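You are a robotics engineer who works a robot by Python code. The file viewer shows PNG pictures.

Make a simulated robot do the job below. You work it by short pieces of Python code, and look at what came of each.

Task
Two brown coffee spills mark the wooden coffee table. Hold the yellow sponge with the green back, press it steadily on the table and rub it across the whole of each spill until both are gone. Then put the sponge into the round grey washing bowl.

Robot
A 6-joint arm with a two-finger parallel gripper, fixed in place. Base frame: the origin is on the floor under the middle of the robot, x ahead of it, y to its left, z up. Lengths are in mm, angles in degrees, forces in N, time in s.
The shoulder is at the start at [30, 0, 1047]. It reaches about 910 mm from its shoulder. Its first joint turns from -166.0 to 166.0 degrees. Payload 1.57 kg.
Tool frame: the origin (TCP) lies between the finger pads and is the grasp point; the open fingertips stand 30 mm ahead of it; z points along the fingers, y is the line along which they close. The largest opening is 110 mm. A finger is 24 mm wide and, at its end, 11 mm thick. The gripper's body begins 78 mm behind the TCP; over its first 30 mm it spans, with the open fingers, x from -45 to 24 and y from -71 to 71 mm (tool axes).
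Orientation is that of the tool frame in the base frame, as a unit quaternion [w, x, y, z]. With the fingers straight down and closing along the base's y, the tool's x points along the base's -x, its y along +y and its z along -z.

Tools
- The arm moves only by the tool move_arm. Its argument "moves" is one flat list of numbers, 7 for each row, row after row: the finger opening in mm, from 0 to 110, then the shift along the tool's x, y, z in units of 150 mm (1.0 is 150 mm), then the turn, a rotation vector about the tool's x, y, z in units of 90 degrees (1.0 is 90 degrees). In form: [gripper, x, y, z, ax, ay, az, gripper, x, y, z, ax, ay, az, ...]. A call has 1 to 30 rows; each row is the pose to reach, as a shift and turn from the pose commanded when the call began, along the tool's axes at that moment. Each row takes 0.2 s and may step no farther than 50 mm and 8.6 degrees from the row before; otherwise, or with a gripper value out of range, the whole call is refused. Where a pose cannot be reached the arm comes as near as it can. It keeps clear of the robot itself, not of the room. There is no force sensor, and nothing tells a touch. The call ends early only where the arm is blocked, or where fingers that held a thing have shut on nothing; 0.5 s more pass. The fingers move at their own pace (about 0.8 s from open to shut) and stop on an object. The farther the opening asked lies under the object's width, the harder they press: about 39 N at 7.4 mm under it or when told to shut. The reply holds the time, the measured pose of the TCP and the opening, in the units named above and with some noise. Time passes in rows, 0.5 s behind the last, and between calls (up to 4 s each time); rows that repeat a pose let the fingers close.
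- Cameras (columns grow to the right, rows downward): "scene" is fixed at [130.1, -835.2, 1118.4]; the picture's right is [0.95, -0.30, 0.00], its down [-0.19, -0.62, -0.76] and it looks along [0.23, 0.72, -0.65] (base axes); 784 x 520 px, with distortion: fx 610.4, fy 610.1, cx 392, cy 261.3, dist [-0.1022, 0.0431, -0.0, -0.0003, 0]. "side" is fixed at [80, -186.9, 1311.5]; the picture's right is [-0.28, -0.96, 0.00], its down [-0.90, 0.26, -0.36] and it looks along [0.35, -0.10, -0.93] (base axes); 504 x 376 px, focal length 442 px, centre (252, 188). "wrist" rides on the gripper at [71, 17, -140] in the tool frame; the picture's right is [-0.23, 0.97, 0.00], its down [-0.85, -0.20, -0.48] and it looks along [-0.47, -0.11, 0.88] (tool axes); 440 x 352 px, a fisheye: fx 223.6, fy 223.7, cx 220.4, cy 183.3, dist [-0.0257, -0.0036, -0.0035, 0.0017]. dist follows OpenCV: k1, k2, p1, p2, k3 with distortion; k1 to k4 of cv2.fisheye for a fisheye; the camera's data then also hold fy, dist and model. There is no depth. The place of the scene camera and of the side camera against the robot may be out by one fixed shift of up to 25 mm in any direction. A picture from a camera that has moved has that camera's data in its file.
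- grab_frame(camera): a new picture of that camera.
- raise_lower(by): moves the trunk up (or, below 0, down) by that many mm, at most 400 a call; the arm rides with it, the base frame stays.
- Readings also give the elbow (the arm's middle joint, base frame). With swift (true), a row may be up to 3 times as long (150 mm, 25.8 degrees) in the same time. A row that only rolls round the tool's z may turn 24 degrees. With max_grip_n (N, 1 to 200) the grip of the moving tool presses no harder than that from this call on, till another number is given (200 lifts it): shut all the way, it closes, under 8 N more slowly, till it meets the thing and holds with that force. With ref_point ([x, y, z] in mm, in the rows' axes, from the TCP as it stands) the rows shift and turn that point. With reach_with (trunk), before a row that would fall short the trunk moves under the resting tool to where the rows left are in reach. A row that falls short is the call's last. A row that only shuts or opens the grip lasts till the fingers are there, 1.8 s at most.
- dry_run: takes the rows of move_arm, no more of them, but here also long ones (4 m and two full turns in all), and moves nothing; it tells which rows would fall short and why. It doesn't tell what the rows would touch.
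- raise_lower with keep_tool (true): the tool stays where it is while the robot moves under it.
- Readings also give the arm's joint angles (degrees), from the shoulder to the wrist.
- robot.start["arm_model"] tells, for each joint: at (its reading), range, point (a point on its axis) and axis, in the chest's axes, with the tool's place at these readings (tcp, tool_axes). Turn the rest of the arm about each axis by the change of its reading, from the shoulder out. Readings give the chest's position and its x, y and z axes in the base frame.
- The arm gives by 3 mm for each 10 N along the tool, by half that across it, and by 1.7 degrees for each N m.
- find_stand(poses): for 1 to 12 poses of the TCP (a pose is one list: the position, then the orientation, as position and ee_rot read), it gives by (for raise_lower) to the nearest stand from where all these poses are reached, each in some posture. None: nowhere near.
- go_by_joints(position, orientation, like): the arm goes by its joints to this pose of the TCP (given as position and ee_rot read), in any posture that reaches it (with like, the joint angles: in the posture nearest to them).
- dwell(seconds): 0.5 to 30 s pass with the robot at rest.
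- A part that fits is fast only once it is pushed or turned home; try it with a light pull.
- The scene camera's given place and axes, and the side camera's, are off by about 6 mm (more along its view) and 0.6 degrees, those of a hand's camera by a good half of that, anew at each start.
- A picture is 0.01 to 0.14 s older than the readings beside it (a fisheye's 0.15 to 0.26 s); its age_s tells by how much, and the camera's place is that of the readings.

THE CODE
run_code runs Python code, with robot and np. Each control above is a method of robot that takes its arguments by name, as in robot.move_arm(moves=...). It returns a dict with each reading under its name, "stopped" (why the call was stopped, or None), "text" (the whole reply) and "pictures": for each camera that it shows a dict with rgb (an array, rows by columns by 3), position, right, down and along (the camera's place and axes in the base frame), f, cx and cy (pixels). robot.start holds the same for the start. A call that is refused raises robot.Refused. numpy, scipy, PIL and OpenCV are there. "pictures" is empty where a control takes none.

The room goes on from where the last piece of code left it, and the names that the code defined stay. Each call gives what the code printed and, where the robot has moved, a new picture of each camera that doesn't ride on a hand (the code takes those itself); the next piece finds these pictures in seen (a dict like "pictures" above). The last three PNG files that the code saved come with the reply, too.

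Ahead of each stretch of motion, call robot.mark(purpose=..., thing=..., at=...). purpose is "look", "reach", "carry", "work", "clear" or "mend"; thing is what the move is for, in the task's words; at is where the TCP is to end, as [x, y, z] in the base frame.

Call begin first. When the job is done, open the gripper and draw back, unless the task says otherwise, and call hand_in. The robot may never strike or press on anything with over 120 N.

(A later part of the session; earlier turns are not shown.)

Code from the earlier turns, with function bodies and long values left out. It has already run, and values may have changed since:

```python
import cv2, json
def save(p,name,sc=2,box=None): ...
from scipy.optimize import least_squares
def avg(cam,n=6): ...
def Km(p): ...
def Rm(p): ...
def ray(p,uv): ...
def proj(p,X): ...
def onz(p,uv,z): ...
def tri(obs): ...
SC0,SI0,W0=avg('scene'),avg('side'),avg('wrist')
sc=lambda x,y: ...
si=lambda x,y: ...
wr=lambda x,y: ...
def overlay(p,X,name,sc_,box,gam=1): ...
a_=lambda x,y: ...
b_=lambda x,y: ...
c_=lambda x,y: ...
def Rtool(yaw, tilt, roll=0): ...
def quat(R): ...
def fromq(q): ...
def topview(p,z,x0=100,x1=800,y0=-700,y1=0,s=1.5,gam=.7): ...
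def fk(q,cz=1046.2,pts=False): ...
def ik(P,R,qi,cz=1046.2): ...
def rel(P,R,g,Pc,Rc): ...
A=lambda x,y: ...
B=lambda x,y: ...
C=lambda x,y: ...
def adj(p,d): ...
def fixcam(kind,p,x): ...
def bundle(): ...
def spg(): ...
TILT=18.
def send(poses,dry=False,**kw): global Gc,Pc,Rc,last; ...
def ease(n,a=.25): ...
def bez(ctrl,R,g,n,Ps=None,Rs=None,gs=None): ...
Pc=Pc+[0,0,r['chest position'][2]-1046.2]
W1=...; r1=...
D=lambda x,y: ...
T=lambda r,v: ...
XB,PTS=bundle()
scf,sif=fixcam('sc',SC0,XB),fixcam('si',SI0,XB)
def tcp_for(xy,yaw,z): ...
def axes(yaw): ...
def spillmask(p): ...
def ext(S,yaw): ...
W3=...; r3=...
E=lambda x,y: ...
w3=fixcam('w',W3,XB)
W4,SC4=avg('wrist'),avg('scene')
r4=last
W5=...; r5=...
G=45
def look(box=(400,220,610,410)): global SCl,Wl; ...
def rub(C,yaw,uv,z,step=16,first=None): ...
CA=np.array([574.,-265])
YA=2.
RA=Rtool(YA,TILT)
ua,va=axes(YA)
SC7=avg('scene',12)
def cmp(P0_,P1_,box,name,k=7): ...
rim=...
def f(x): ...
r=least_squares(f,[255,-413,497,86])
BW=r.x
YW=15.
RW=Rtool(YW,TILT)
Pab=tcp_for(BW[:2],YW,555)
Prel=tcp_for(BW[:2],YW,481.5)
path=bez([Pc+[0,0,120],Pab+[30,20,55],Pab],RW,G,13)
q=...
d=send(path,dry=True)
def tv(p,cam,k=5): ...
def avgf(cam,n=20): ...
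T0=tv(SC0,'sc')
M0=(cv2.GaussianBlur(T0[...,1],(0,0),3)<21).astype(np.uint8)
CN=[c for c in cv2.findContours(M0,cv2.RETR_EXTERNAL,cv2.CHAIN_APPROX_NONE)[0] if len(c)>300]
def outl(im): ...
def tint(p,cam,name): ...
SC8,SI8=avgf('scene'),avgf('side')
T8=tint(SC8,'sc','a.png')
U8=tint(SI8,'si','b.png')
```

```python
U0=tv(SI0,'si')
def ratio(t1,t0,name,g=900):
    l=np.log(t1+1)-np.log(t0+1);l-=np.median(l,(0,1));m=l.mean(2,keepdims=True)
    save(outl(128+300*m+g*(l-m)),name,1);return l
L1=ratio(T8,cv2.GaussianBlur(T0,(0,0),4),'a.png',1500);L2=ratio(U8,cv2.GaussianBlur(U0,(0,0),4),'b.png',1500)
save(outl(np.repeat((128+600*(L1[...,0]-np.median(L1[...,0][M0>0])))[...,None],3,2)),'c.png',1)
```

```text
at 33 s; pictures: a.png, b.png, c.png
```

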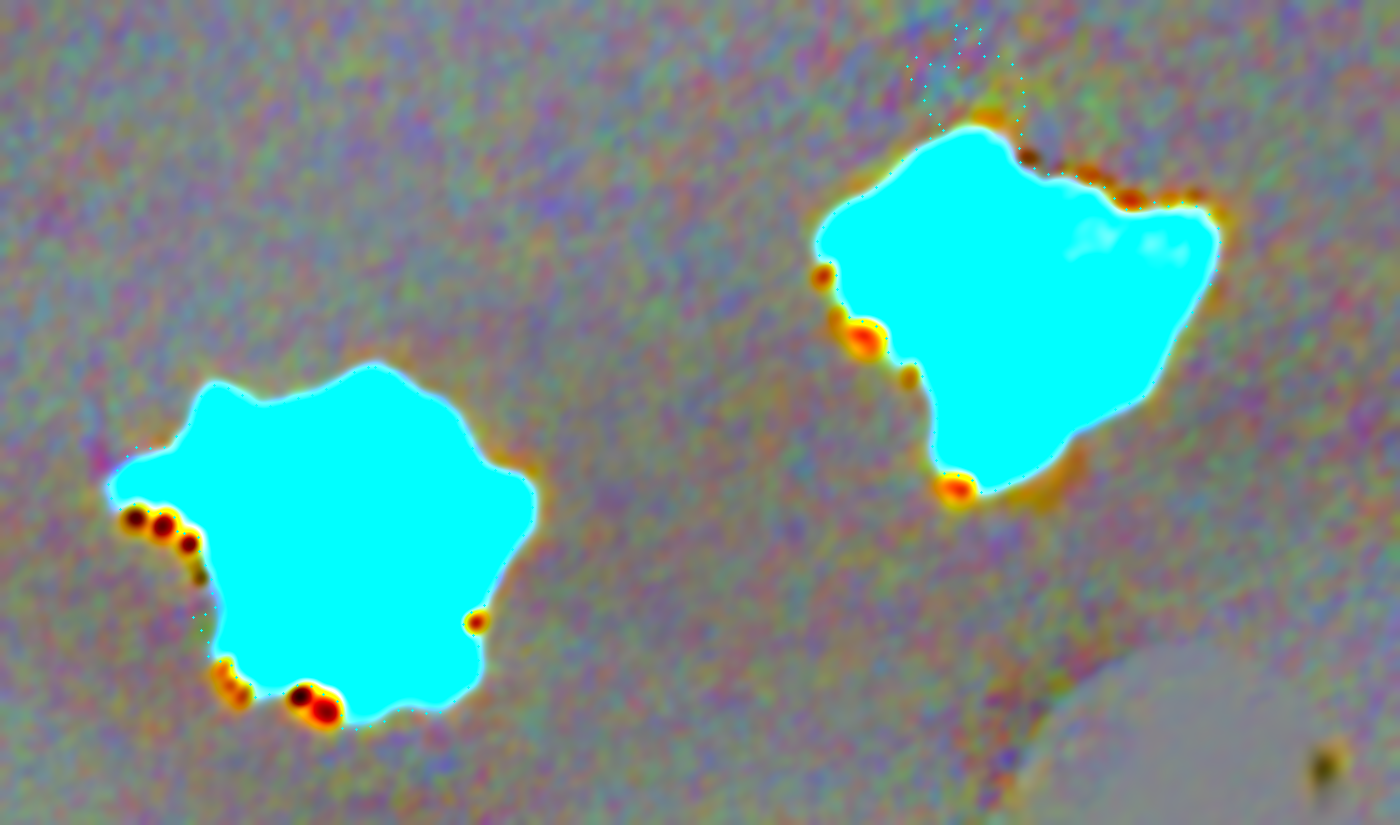

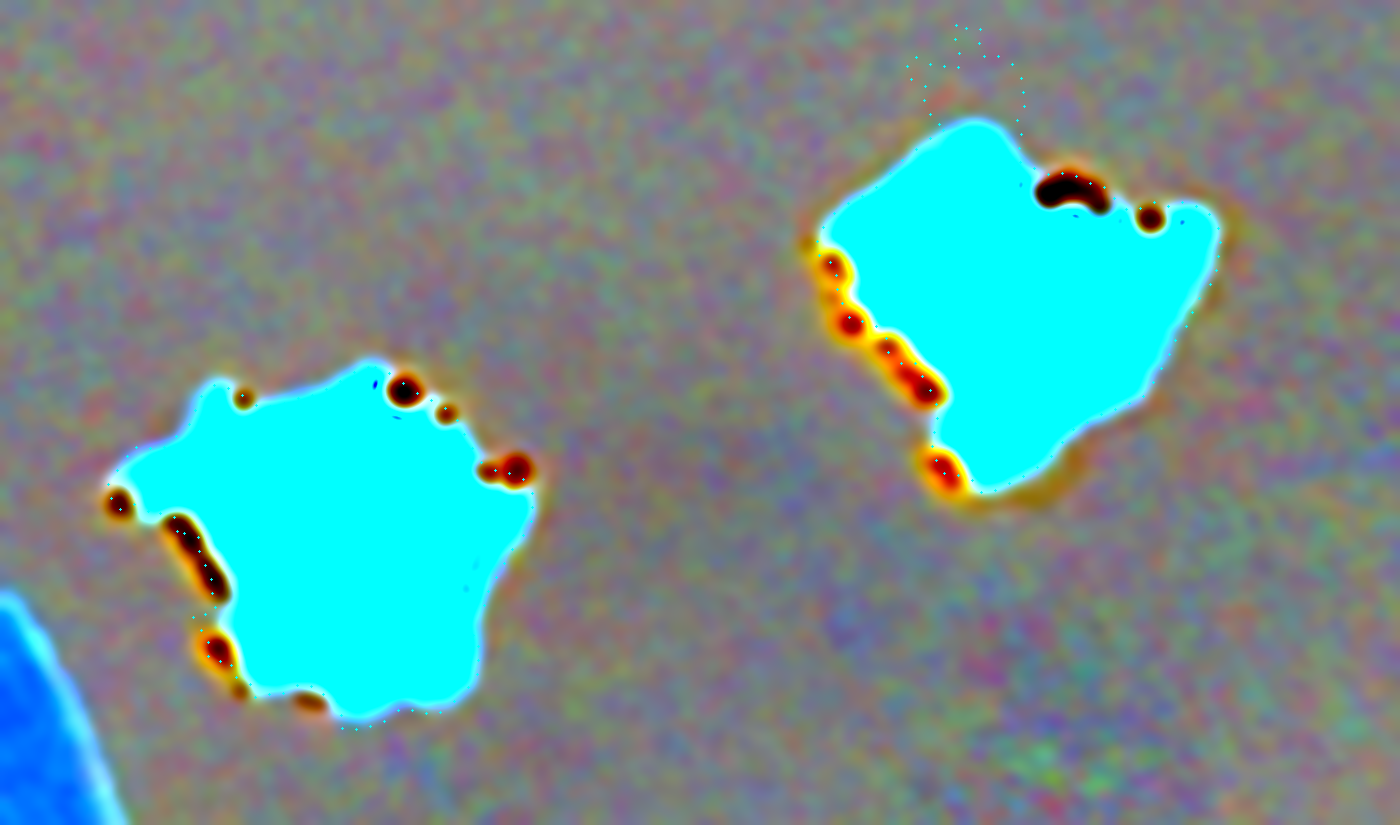

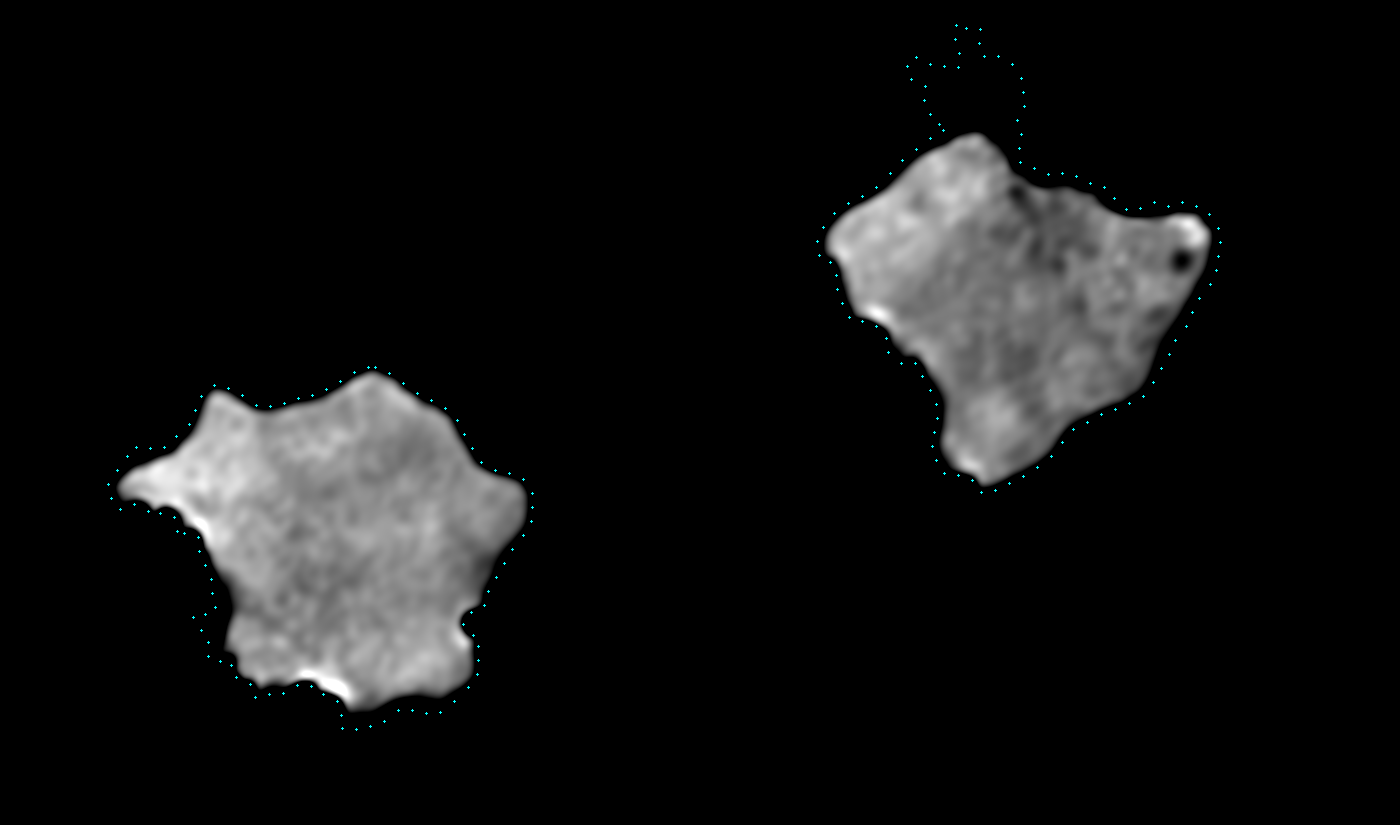

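```python
ZW=469.6;YB2=22.;RB2=Rtool(YB2,TILT);ub,vb=axes(YB2);CB2=np.array([440.,-315])
Pst=tcp_for(CB2-35*ub-24*vb,YB2,ZW)
go=bez([Pc+[15,10,35],Pst+[0,0,140],Pst+[0,0,70],Pst],RB2,G,11)
for P,R,g in go: print(P,round(np.linalg.norm(P[:2]-BW[:2])))
wipe=rub(CB2,YB2,[(62,-24),(-25,-18),(62,-6),(-25,6),(58,20),(-40,24)],ZW,step=19,first=Pst)
print(len(wipe));d=send(go+wipe[::2],dry=True);print(d)
ok=all(P[2]-40>BW[2]+10 or np.linalg.norm(P[:2]-BW[:2])+6-54>BW[3]+8 for P,R,g in go);print(ok)
if 'every row' in d and len(wipe)<=30 and ok:
    robot.mark(purpose='mend',thing='sponge back to the film left of the nearer coffee spill',at=Pst.tolist())
    send(go)
    if last['stopped'] is None and 45.4<last['finger_gap']<48 and .8<last['position'][2]-ZW<4.5:
        robot.mark(purpose='work',thing='rub the nearer coffee spill with the sponge',at=wipe[-1][0].tolist())
        send(wipe)
    look()
```

```text
[ 252.1 -413.1  559.6] 3
[ 264.8 -407.4  569.4] 11
[ 289.4 -397.6  578.5] 38
[ 318.3 -386.5  582.4] 69
[ 347.4 -375.7  580. ] 100
[ 374.9 -365.6  569.6] 129
[ 396.4 -357.9  548.7] 152
[ 407.5 -353.9  519.9] 163
[ 410.5 -352.8  492.2] 167
[ 410.8 -352.7  475.2] 167
[ 410.8 -352.7  469.6] 167
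26
every row is in reach
True
time_s: 35.7
position: [410.6, -352.8, 471.4]
ee_rot: [0.156, -0.186, 0.969, 0.03]
finger_gap: 46.7
joint angles: [51.0, 87.4, 0.0, 71.7, 43.0, 26.8, -126.1]
elbow: [246.6, -267.4, 984.7]
joints allow a turn about the tool's z of: [300.0, -40.0]
trunk travel left (down, up): [0.0, 590.0]
chest position: [-0.2, -0.6, 1006.7]
chest axes: [[1.0, 0.0, 0.0003], [0.0, 1.0, -0.0003], [-0.0003, 0.0003, 1.0]]
stopped None cmd [ 410.8 -352.7  469.6] err [-0.2 -0.1  1.8] [ 0.1 -0.3 -0.3]
time_s: 41.4
position: [389.4, -309.9, 470.9]
ee_rot: [0.156, -0.186, 0.969, 0.03]
finger_gap: 46.5
joint angles: [49.6, 84.2, 0.0, 84.3, 67.8, 21.0, -148.1]
elbow: [250.9, -262.6, 1005.8]
joints allow a turn about the tool's z of: [320.0, -20.0]
trunk travel left (down, up): [0.0, 590.0]
chest position: [0.0, -0.7, 1006.6]
chest axes: [[1.0, 0.0, 0.0001], [0.0, 1.0, -0.0003], [-0.0001, 0.0003, 1.0]]
stopped None cmd [ 388.2 -310.1  469.6] err [1.2 0.2 1.3] [ 0.1 -0.3 -0.3]
at 41 s; pictures: scene, side, c.png, a.png
```

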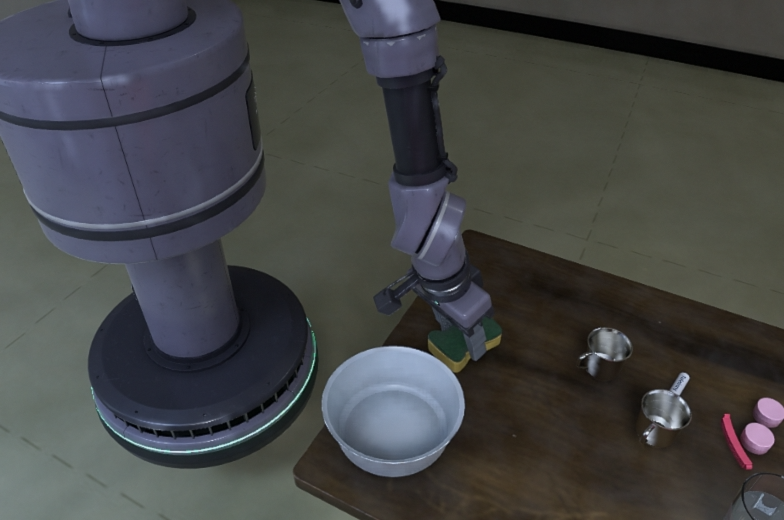

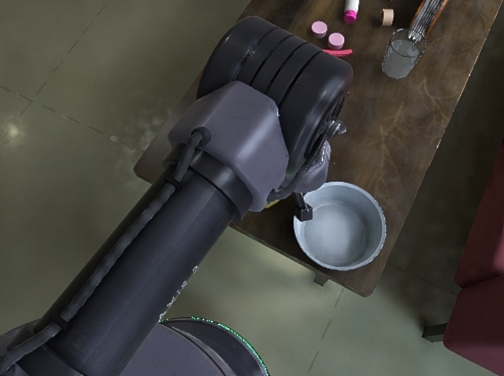

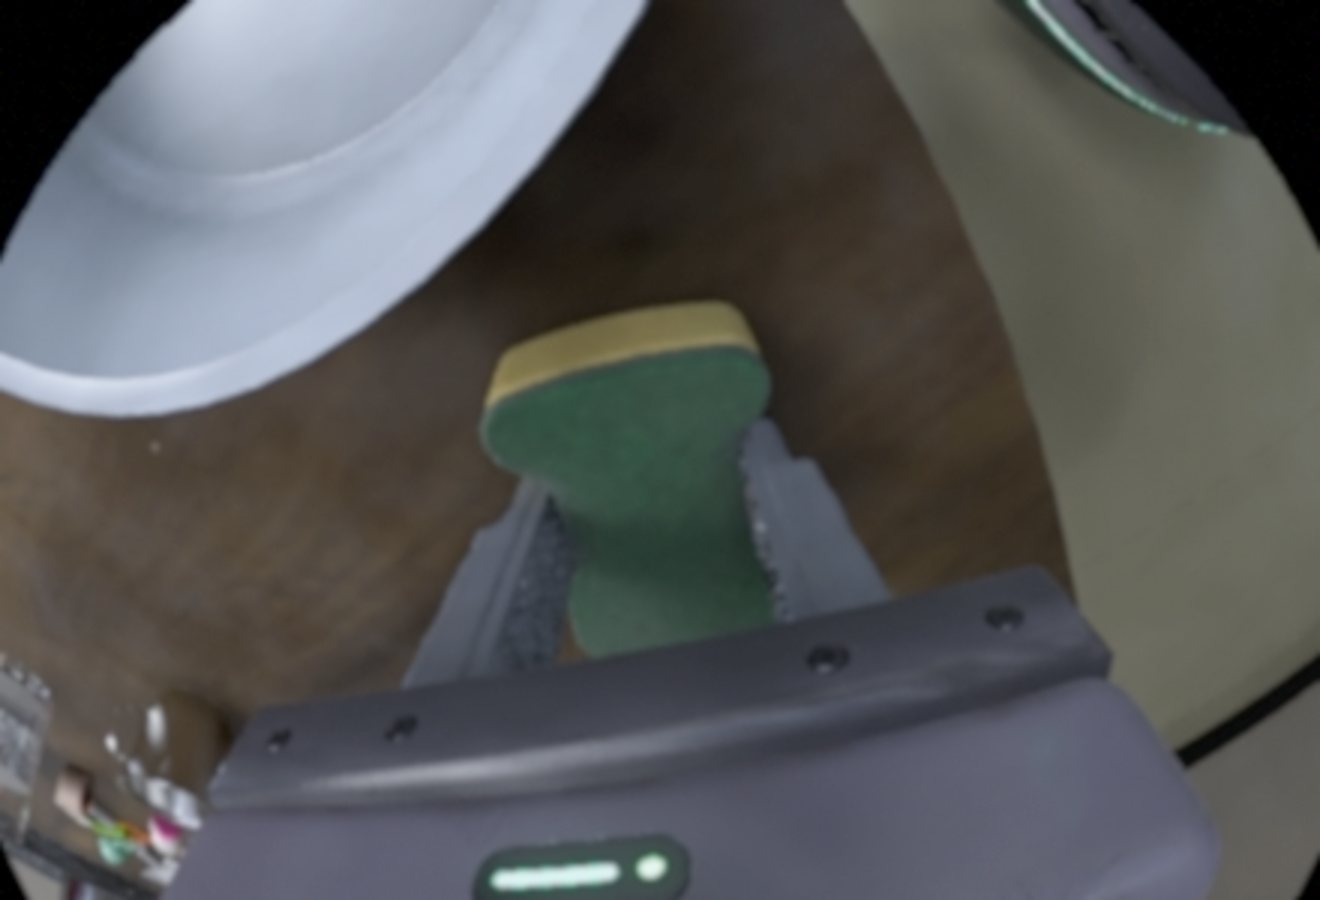

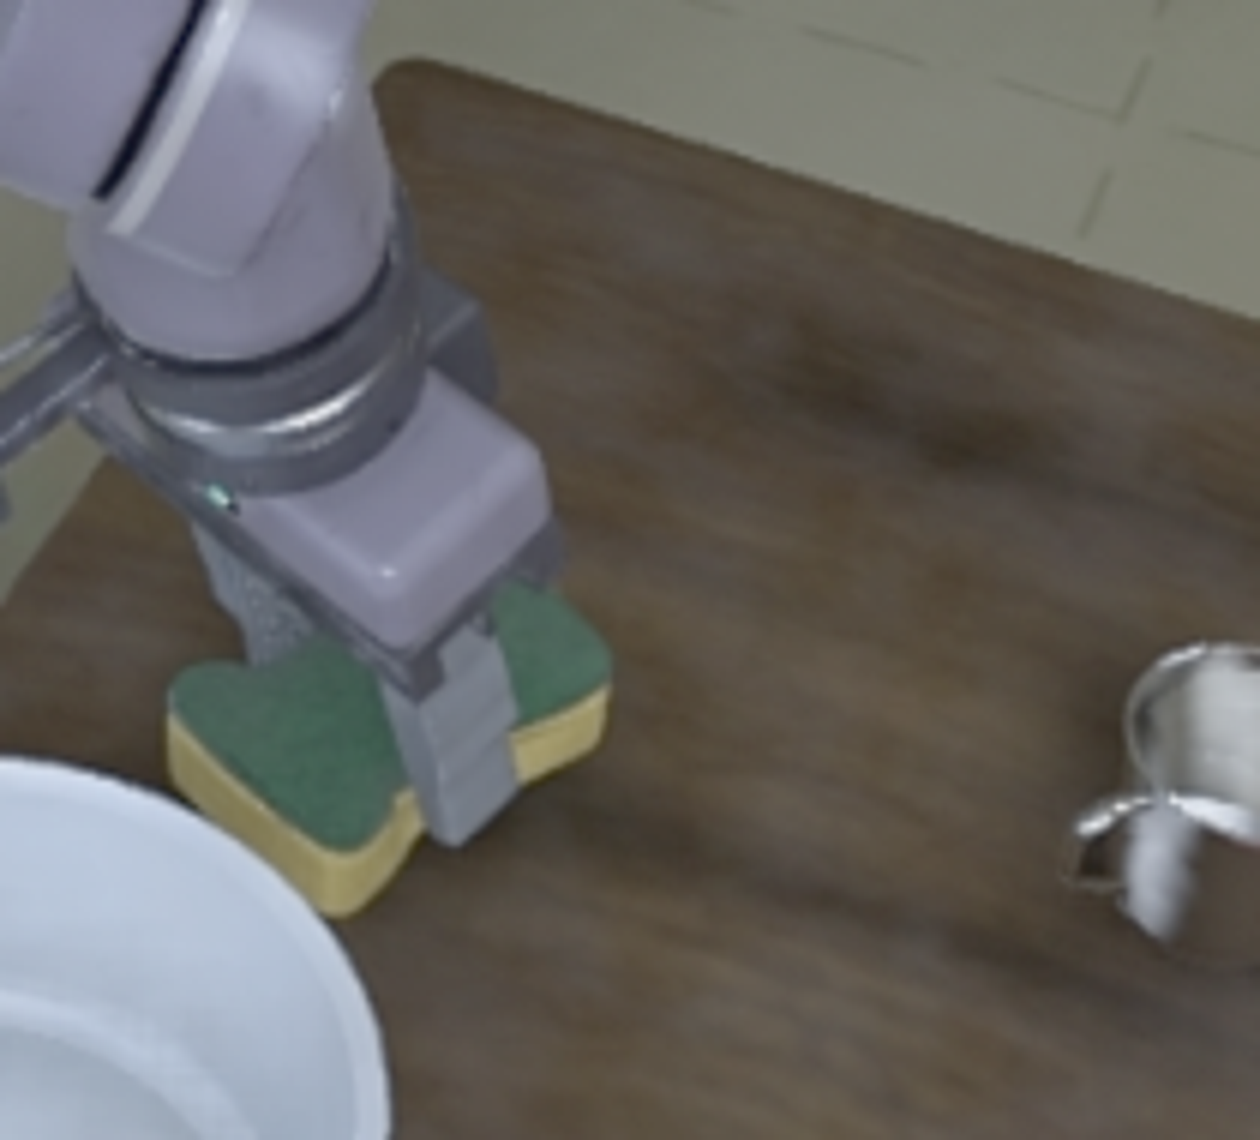

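```python
G=40;ZW=470.;Gc=G
Pe=tcp_for(CA+50*ua+24*va,YA,ZW)
path=bez([tcp_for([470,-320],12,ZW),tcp_for(CA-70*ua+26*va,YA,ZW),tcp_for(CA-30*ua+26*va,YA,ZW),Pe],RA,G,15)
d=send(path,dry=True);print(d)
if 'every row' in d:
    robot.mark(purpose='work',thing='rub across both coffee spills with the sponge',at=Pe.tolist())
    send(path)
    SC9=avgf('scene');T9=tint(SC9,'sc','a.png');ratio(T9,T8,'b.png',1500)
    W9=avg('wrist');overlay(W9,None,'c.png',3,(0,0,440,300),.7)
```

```text
every row is in reach
time_s: 43.4
position: [431.5, -304.6, 473.2]
ee_rot: [0.156, -0.157, 0.975, 0.026]
finger_gap: 41.7
joint angles: [44.8, 85.3, 0.0, 79.0, 61.0, 20.5, -132.2]
elbow: [275.4, -242.6, 995.4]
joints allow a turn about the tool's z of: [300.0, -40.0]
trunk travel left (down, up): [1.0, 591.0]
chest position: [-0.1, -0.8, 1006.5]
chest axes: [[1.0, 0.0, 0.0003], [0.0, 1.0, -0.0001], [-0.0003, 0.0001, 1.0]]
stopped in row 5: the held thing left the tool; the commanded pose is now the measured one
stopped stopped in row 5: the held thing left the tool; the commanded pose is now the measured one cmd [ 616.9 -239.5  470. ] err [-185.4  -65.1    3.2] [ 0.1 -0.2 16.3]
at 43 s; pictures: scene, side, a.png, b.png, c.png
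```

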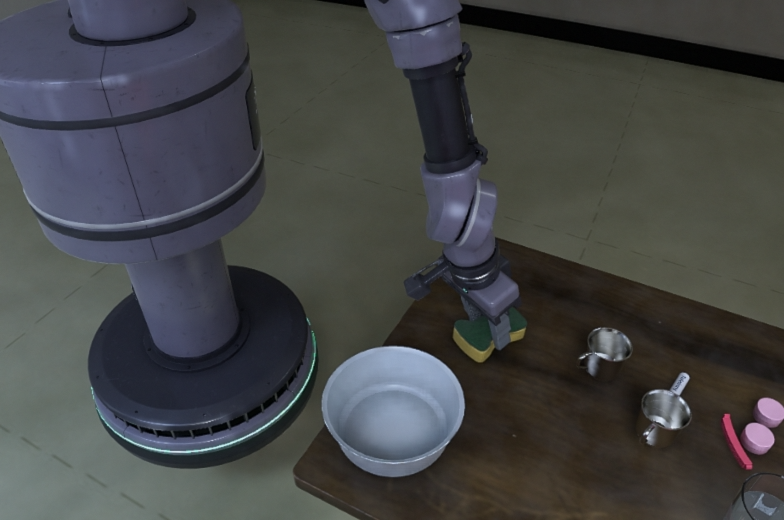

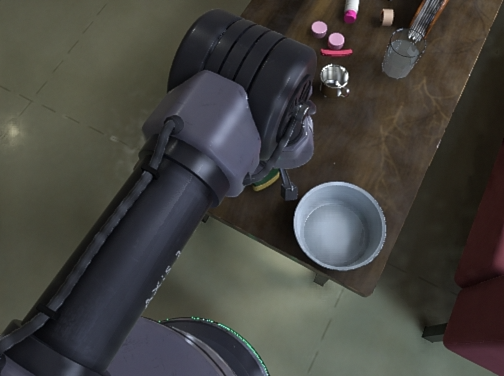

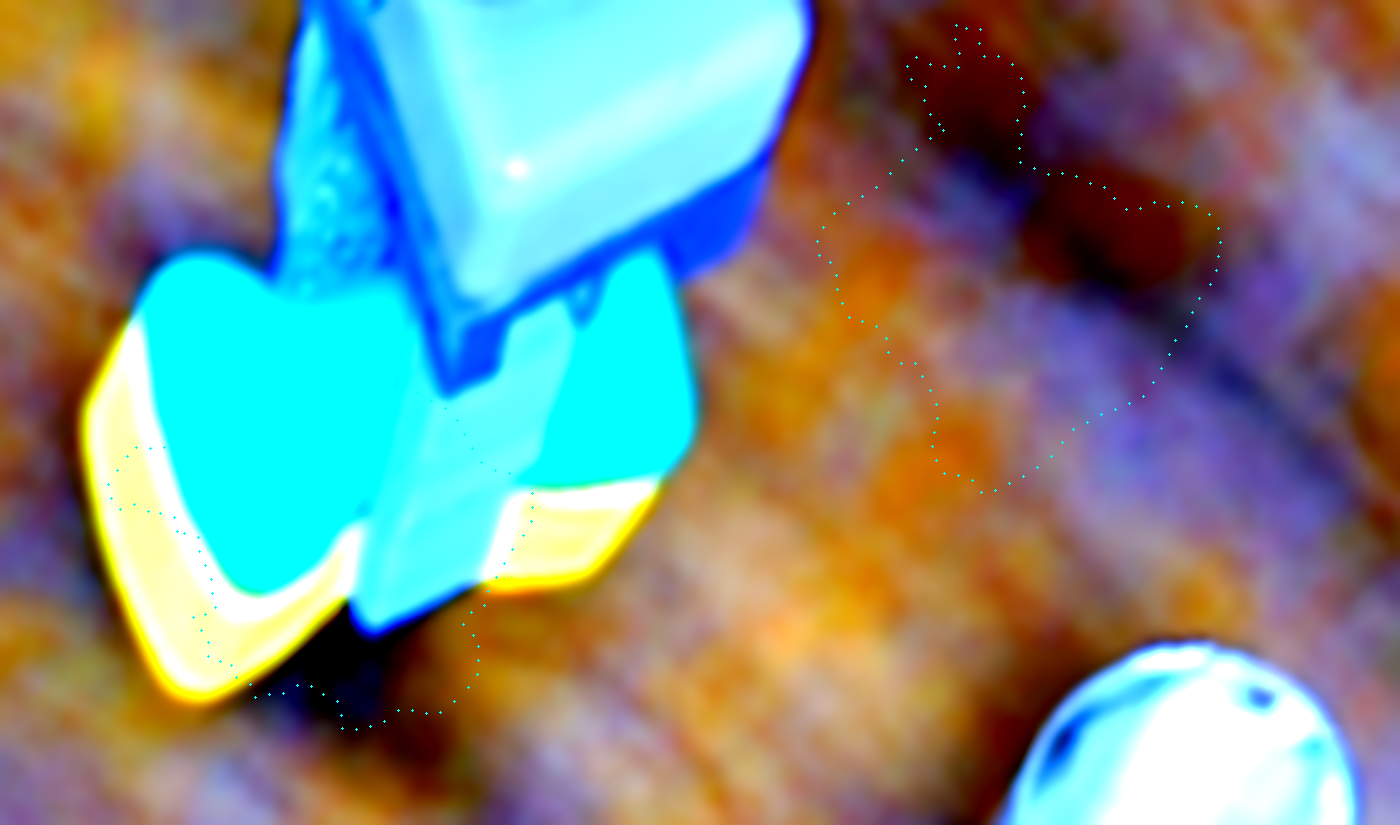

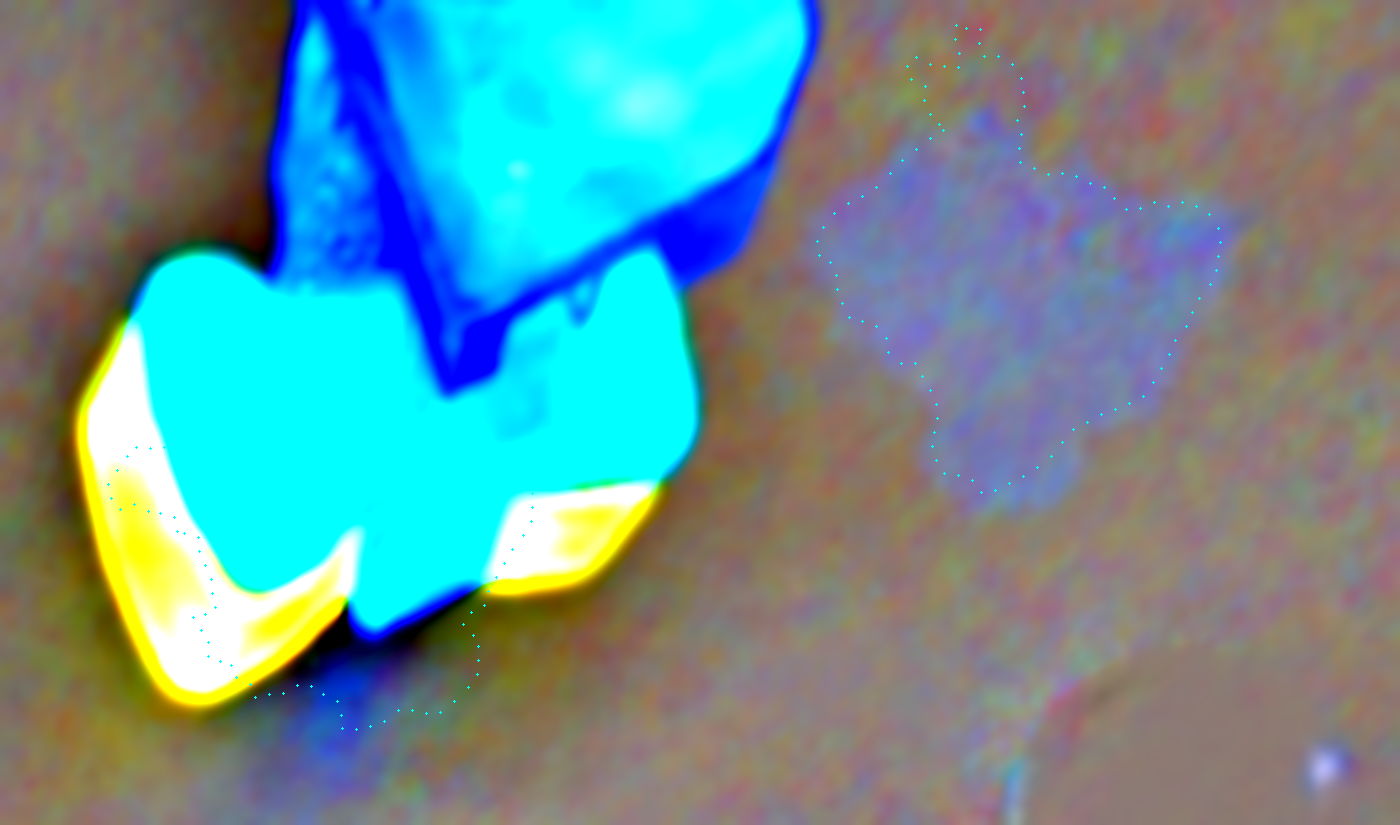

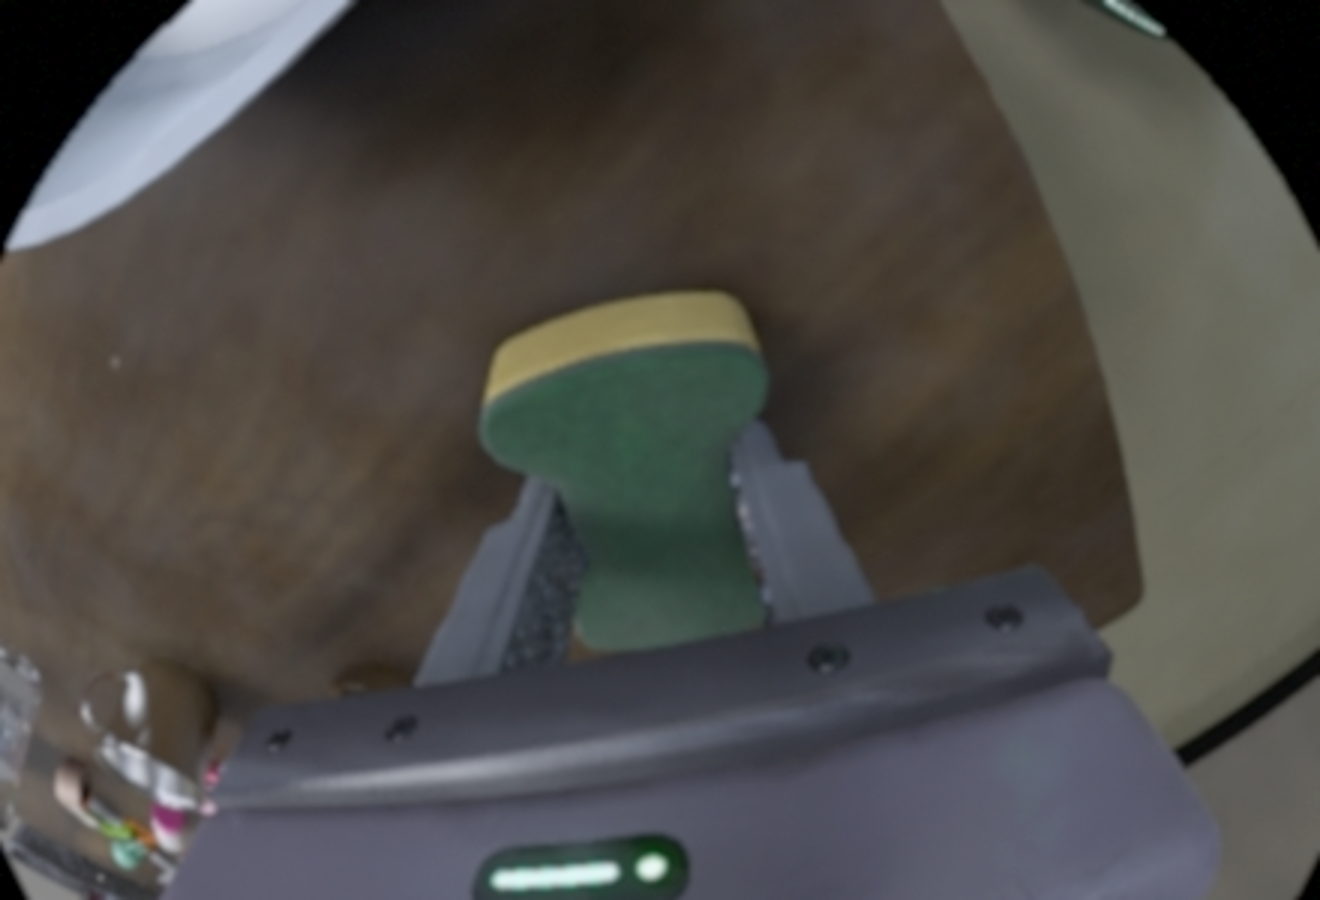

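```python
r9=last
def tcp_from_w(W):
    # same mount as in the earlier wrist pictures
    o=np.mean([Rm(Wk)@(np.array(rk['position'])-Wk['position']) for Wk,rk in((W1,r1),(W3,r3),(W4,r4),(W5,r5))],0)
    return W['position']+o@Rm(W)
print(tcp_from_w(W9),tcp_from_w(avg('wrist')),r9['position'])
T0b=cv2.GaussianBlur(T0,(0,0),4)
def chroma(t1,t0):
    l=np.log(t1+1)-np.log(t0+1);c=l[...,0]-l[...,2];return c-np.median(c[530:600,900:1100])
SC10=avgf('scene');T10=cv2.GaussianBlur(tv(SC10,'sc'),(0,0),4);T7=cv2.GaussianBlur(tv(SC7,'sc'),(0,0),4)
for t in(T7,T8,T9,T10):print(round(float(chroma(t,T0b)[482:500,1035:1065].mean()),3))
save(np.hstack([(128+900*chroma(t,T0b))[50:600,760:1300] for t in(T7,T8,T10)]).clip(0,255).astype(np.uint8),'a.png',1)
```

```text
[ 431.8 -304.5  472.8] [ 431.8 -304.5  472.8] [431.5, -304.6, 473.2]
0.106
0.088
0.027
0.031
at 43 s; pictures: a.png
```

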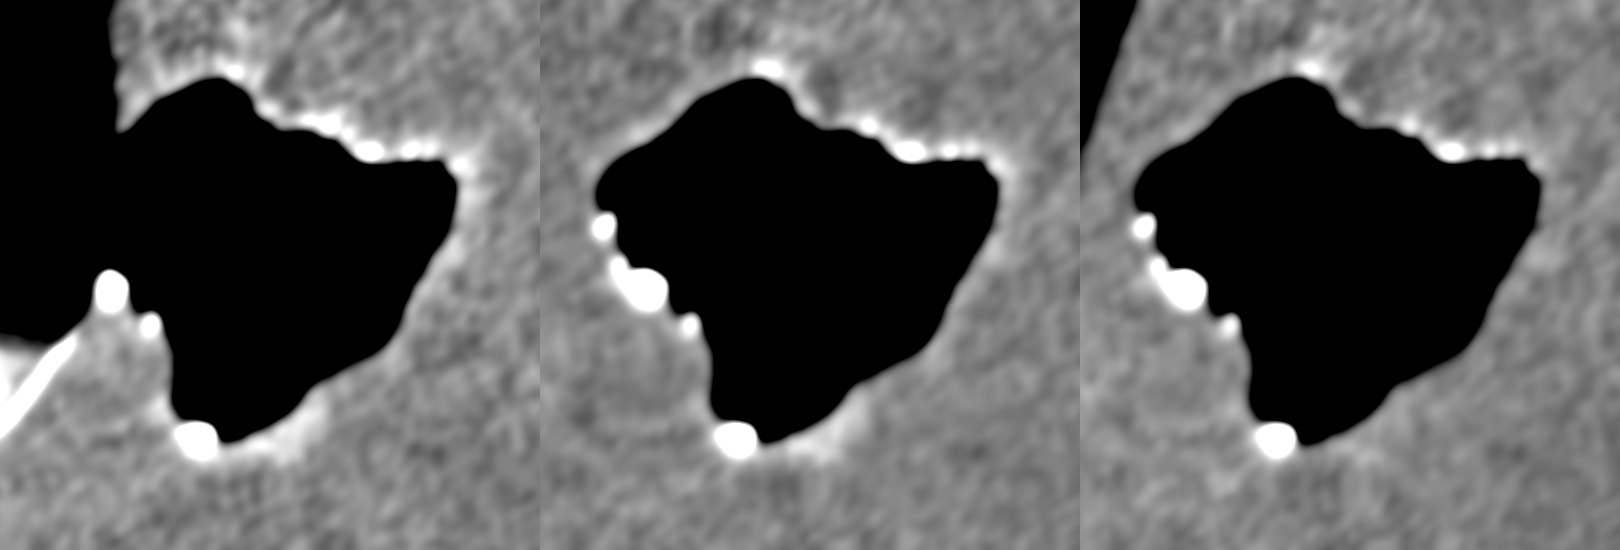

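```python
T9m=(T9+T10)/2
fade=cv2.GaussianBlur(chroma(T8,T9m),(0,0),7)
lc=lambda t:np.log(t[...,0]+1)-np.log(t[...,2]+1)
c=lc(T9m);c=c-np.median(c[50:600,760:1300]);dry_=c-.5*fade
sl=(slice(30,640),slice(720,1340))
save(np.hstack([(40+2200*fade)[sl],(128+600*dry_)[sl]]).clip(0,255).astype(np.uint8),'a.png',1.2)
mk=cv2.erode(M0,np.ones((15,15),np.uint8))>0;mk[:150]=0;mk[:,:760]=0;mk[520:]=0
print(np.percentile(fade[mk],[1,10,50,90,99])*100)
```

```text
[4.1 4.7 5.6 6.6 7.9]
at 43 s; pictures: a.png
```

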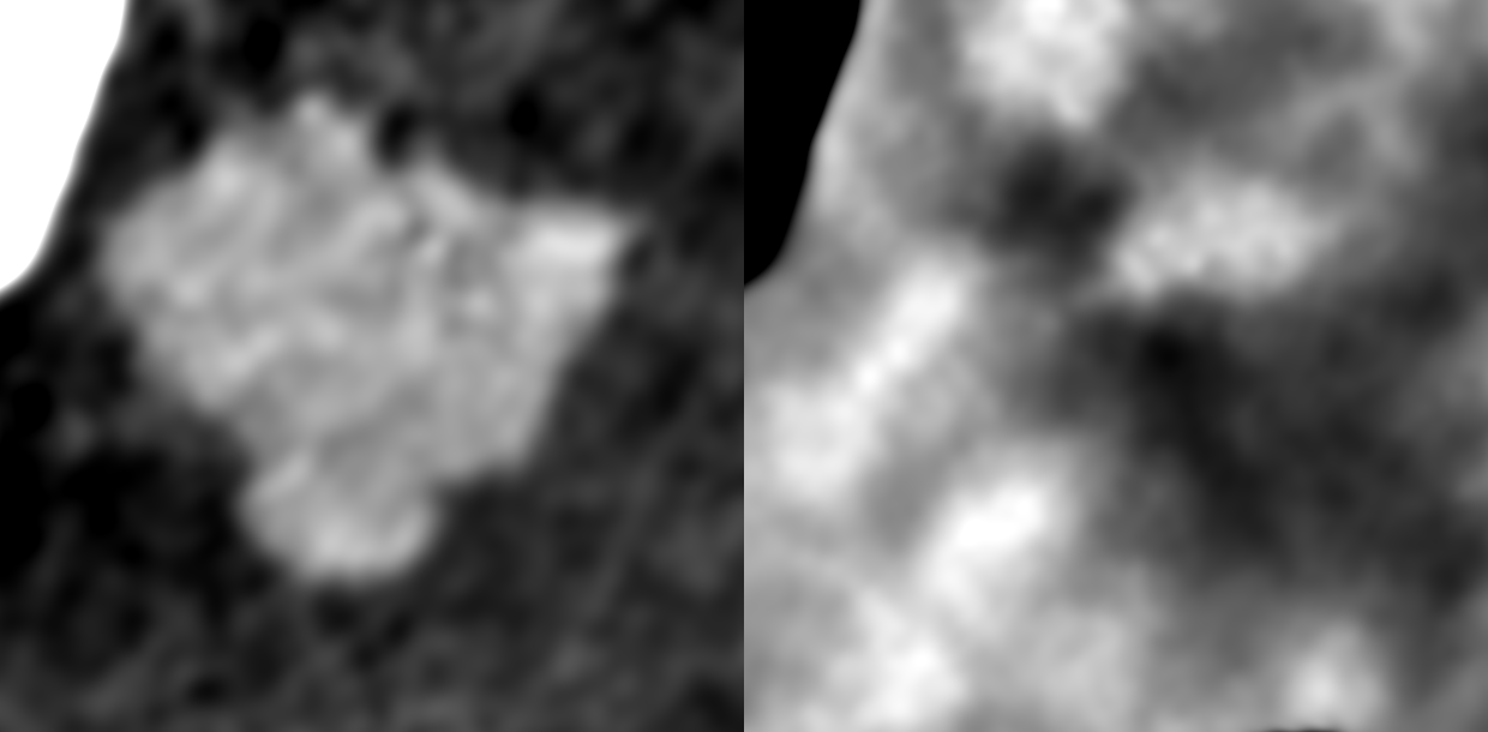

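```python
Pc=np.array([431.7,-304.5,472.5]);Rc=fromq(r9['ee_rot']);Gc=G
Pab=tcp_for(BW[:2],YW,560)
robot.mark(purpose='carry',thing='sponge into the round grey washing bowl',at=Prel.tolist())
path=bez([Pc+[0,0,140],Pab+[25,15,65],Pab],RW,G,13)
for P,R,g in path: print(P,round(np.linalg.norm(P[:2]-BW[:2])))
d=send(path,dry=True);print(d)
if 'every row' in d:
    send(path)
    SC11,SI11,W11=avgf('scene'),avgf('side'),avg('wrist')
    T11=cv2.GaussianBlur(tv(SC11,'sc'),(0,0),4);ratio(T11,T8,'b.png',1500)
    print(float(chroma(T11,T0b)[482:500,1035:1065].mean()))
    cmp(SC0,SC11,(440,265,600,385),'d.png',5)
    overlay(W11,None,'c.png',3,(0,0,440,300),.8)
```

```text
[ 431.6 -304.5  477.3] 207
[ 430.7 -305.1  491.4] 206
[ 426.3 -307.8  514.4] 201
[ 415.1 -314.5  541.6] 188
[ 397.9 -324.9  564.5] 168
[ 376.3 -338.   581.6] 142
[ 351.9 -352.8  592.5] 114
[ 326.1 -368.4  597.5] 84
[ 300.  -384.1  596.3] 53
[ 275.2 -399.1  588. ] 24
[ 258.5 -409.2  575.1] 5
[ 251.  -413.7  564.1] 4
[ 249.2 -414.8  560. ] 6
every row is in reach
time_s: 46.5
position: [249.6, -413.8, 557.3]
ee_rot: [0.152, -0.13, 0.979, 0.022]
finger_gap: 41.6
joint angles: [71.2, 70.9, 0.0, 93.2, 44.7, 26.6, -142.1]
elbow: [139.0, -317.4, 1079.7]
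joints allow a turn about the tool's z of: [310.0, -30.0]
trunk travel left (down, up): [1.0, 591.0]
chest position: [0.0, -0.9, 1006.5]
chest axes: [[1.0, 0.0, 0.0001], [0.0, 1.0, 0.0], [-0.0001, 0.0, 1.0]]
stopped None cmd [ 249.2 -414.8  560. ] err [ 0.4  1.  -2.7] [0.1 0.4 0.2]
0.012252576649188995
at 46 s; pictures: scene, side, b.png, d.png, c.png
```

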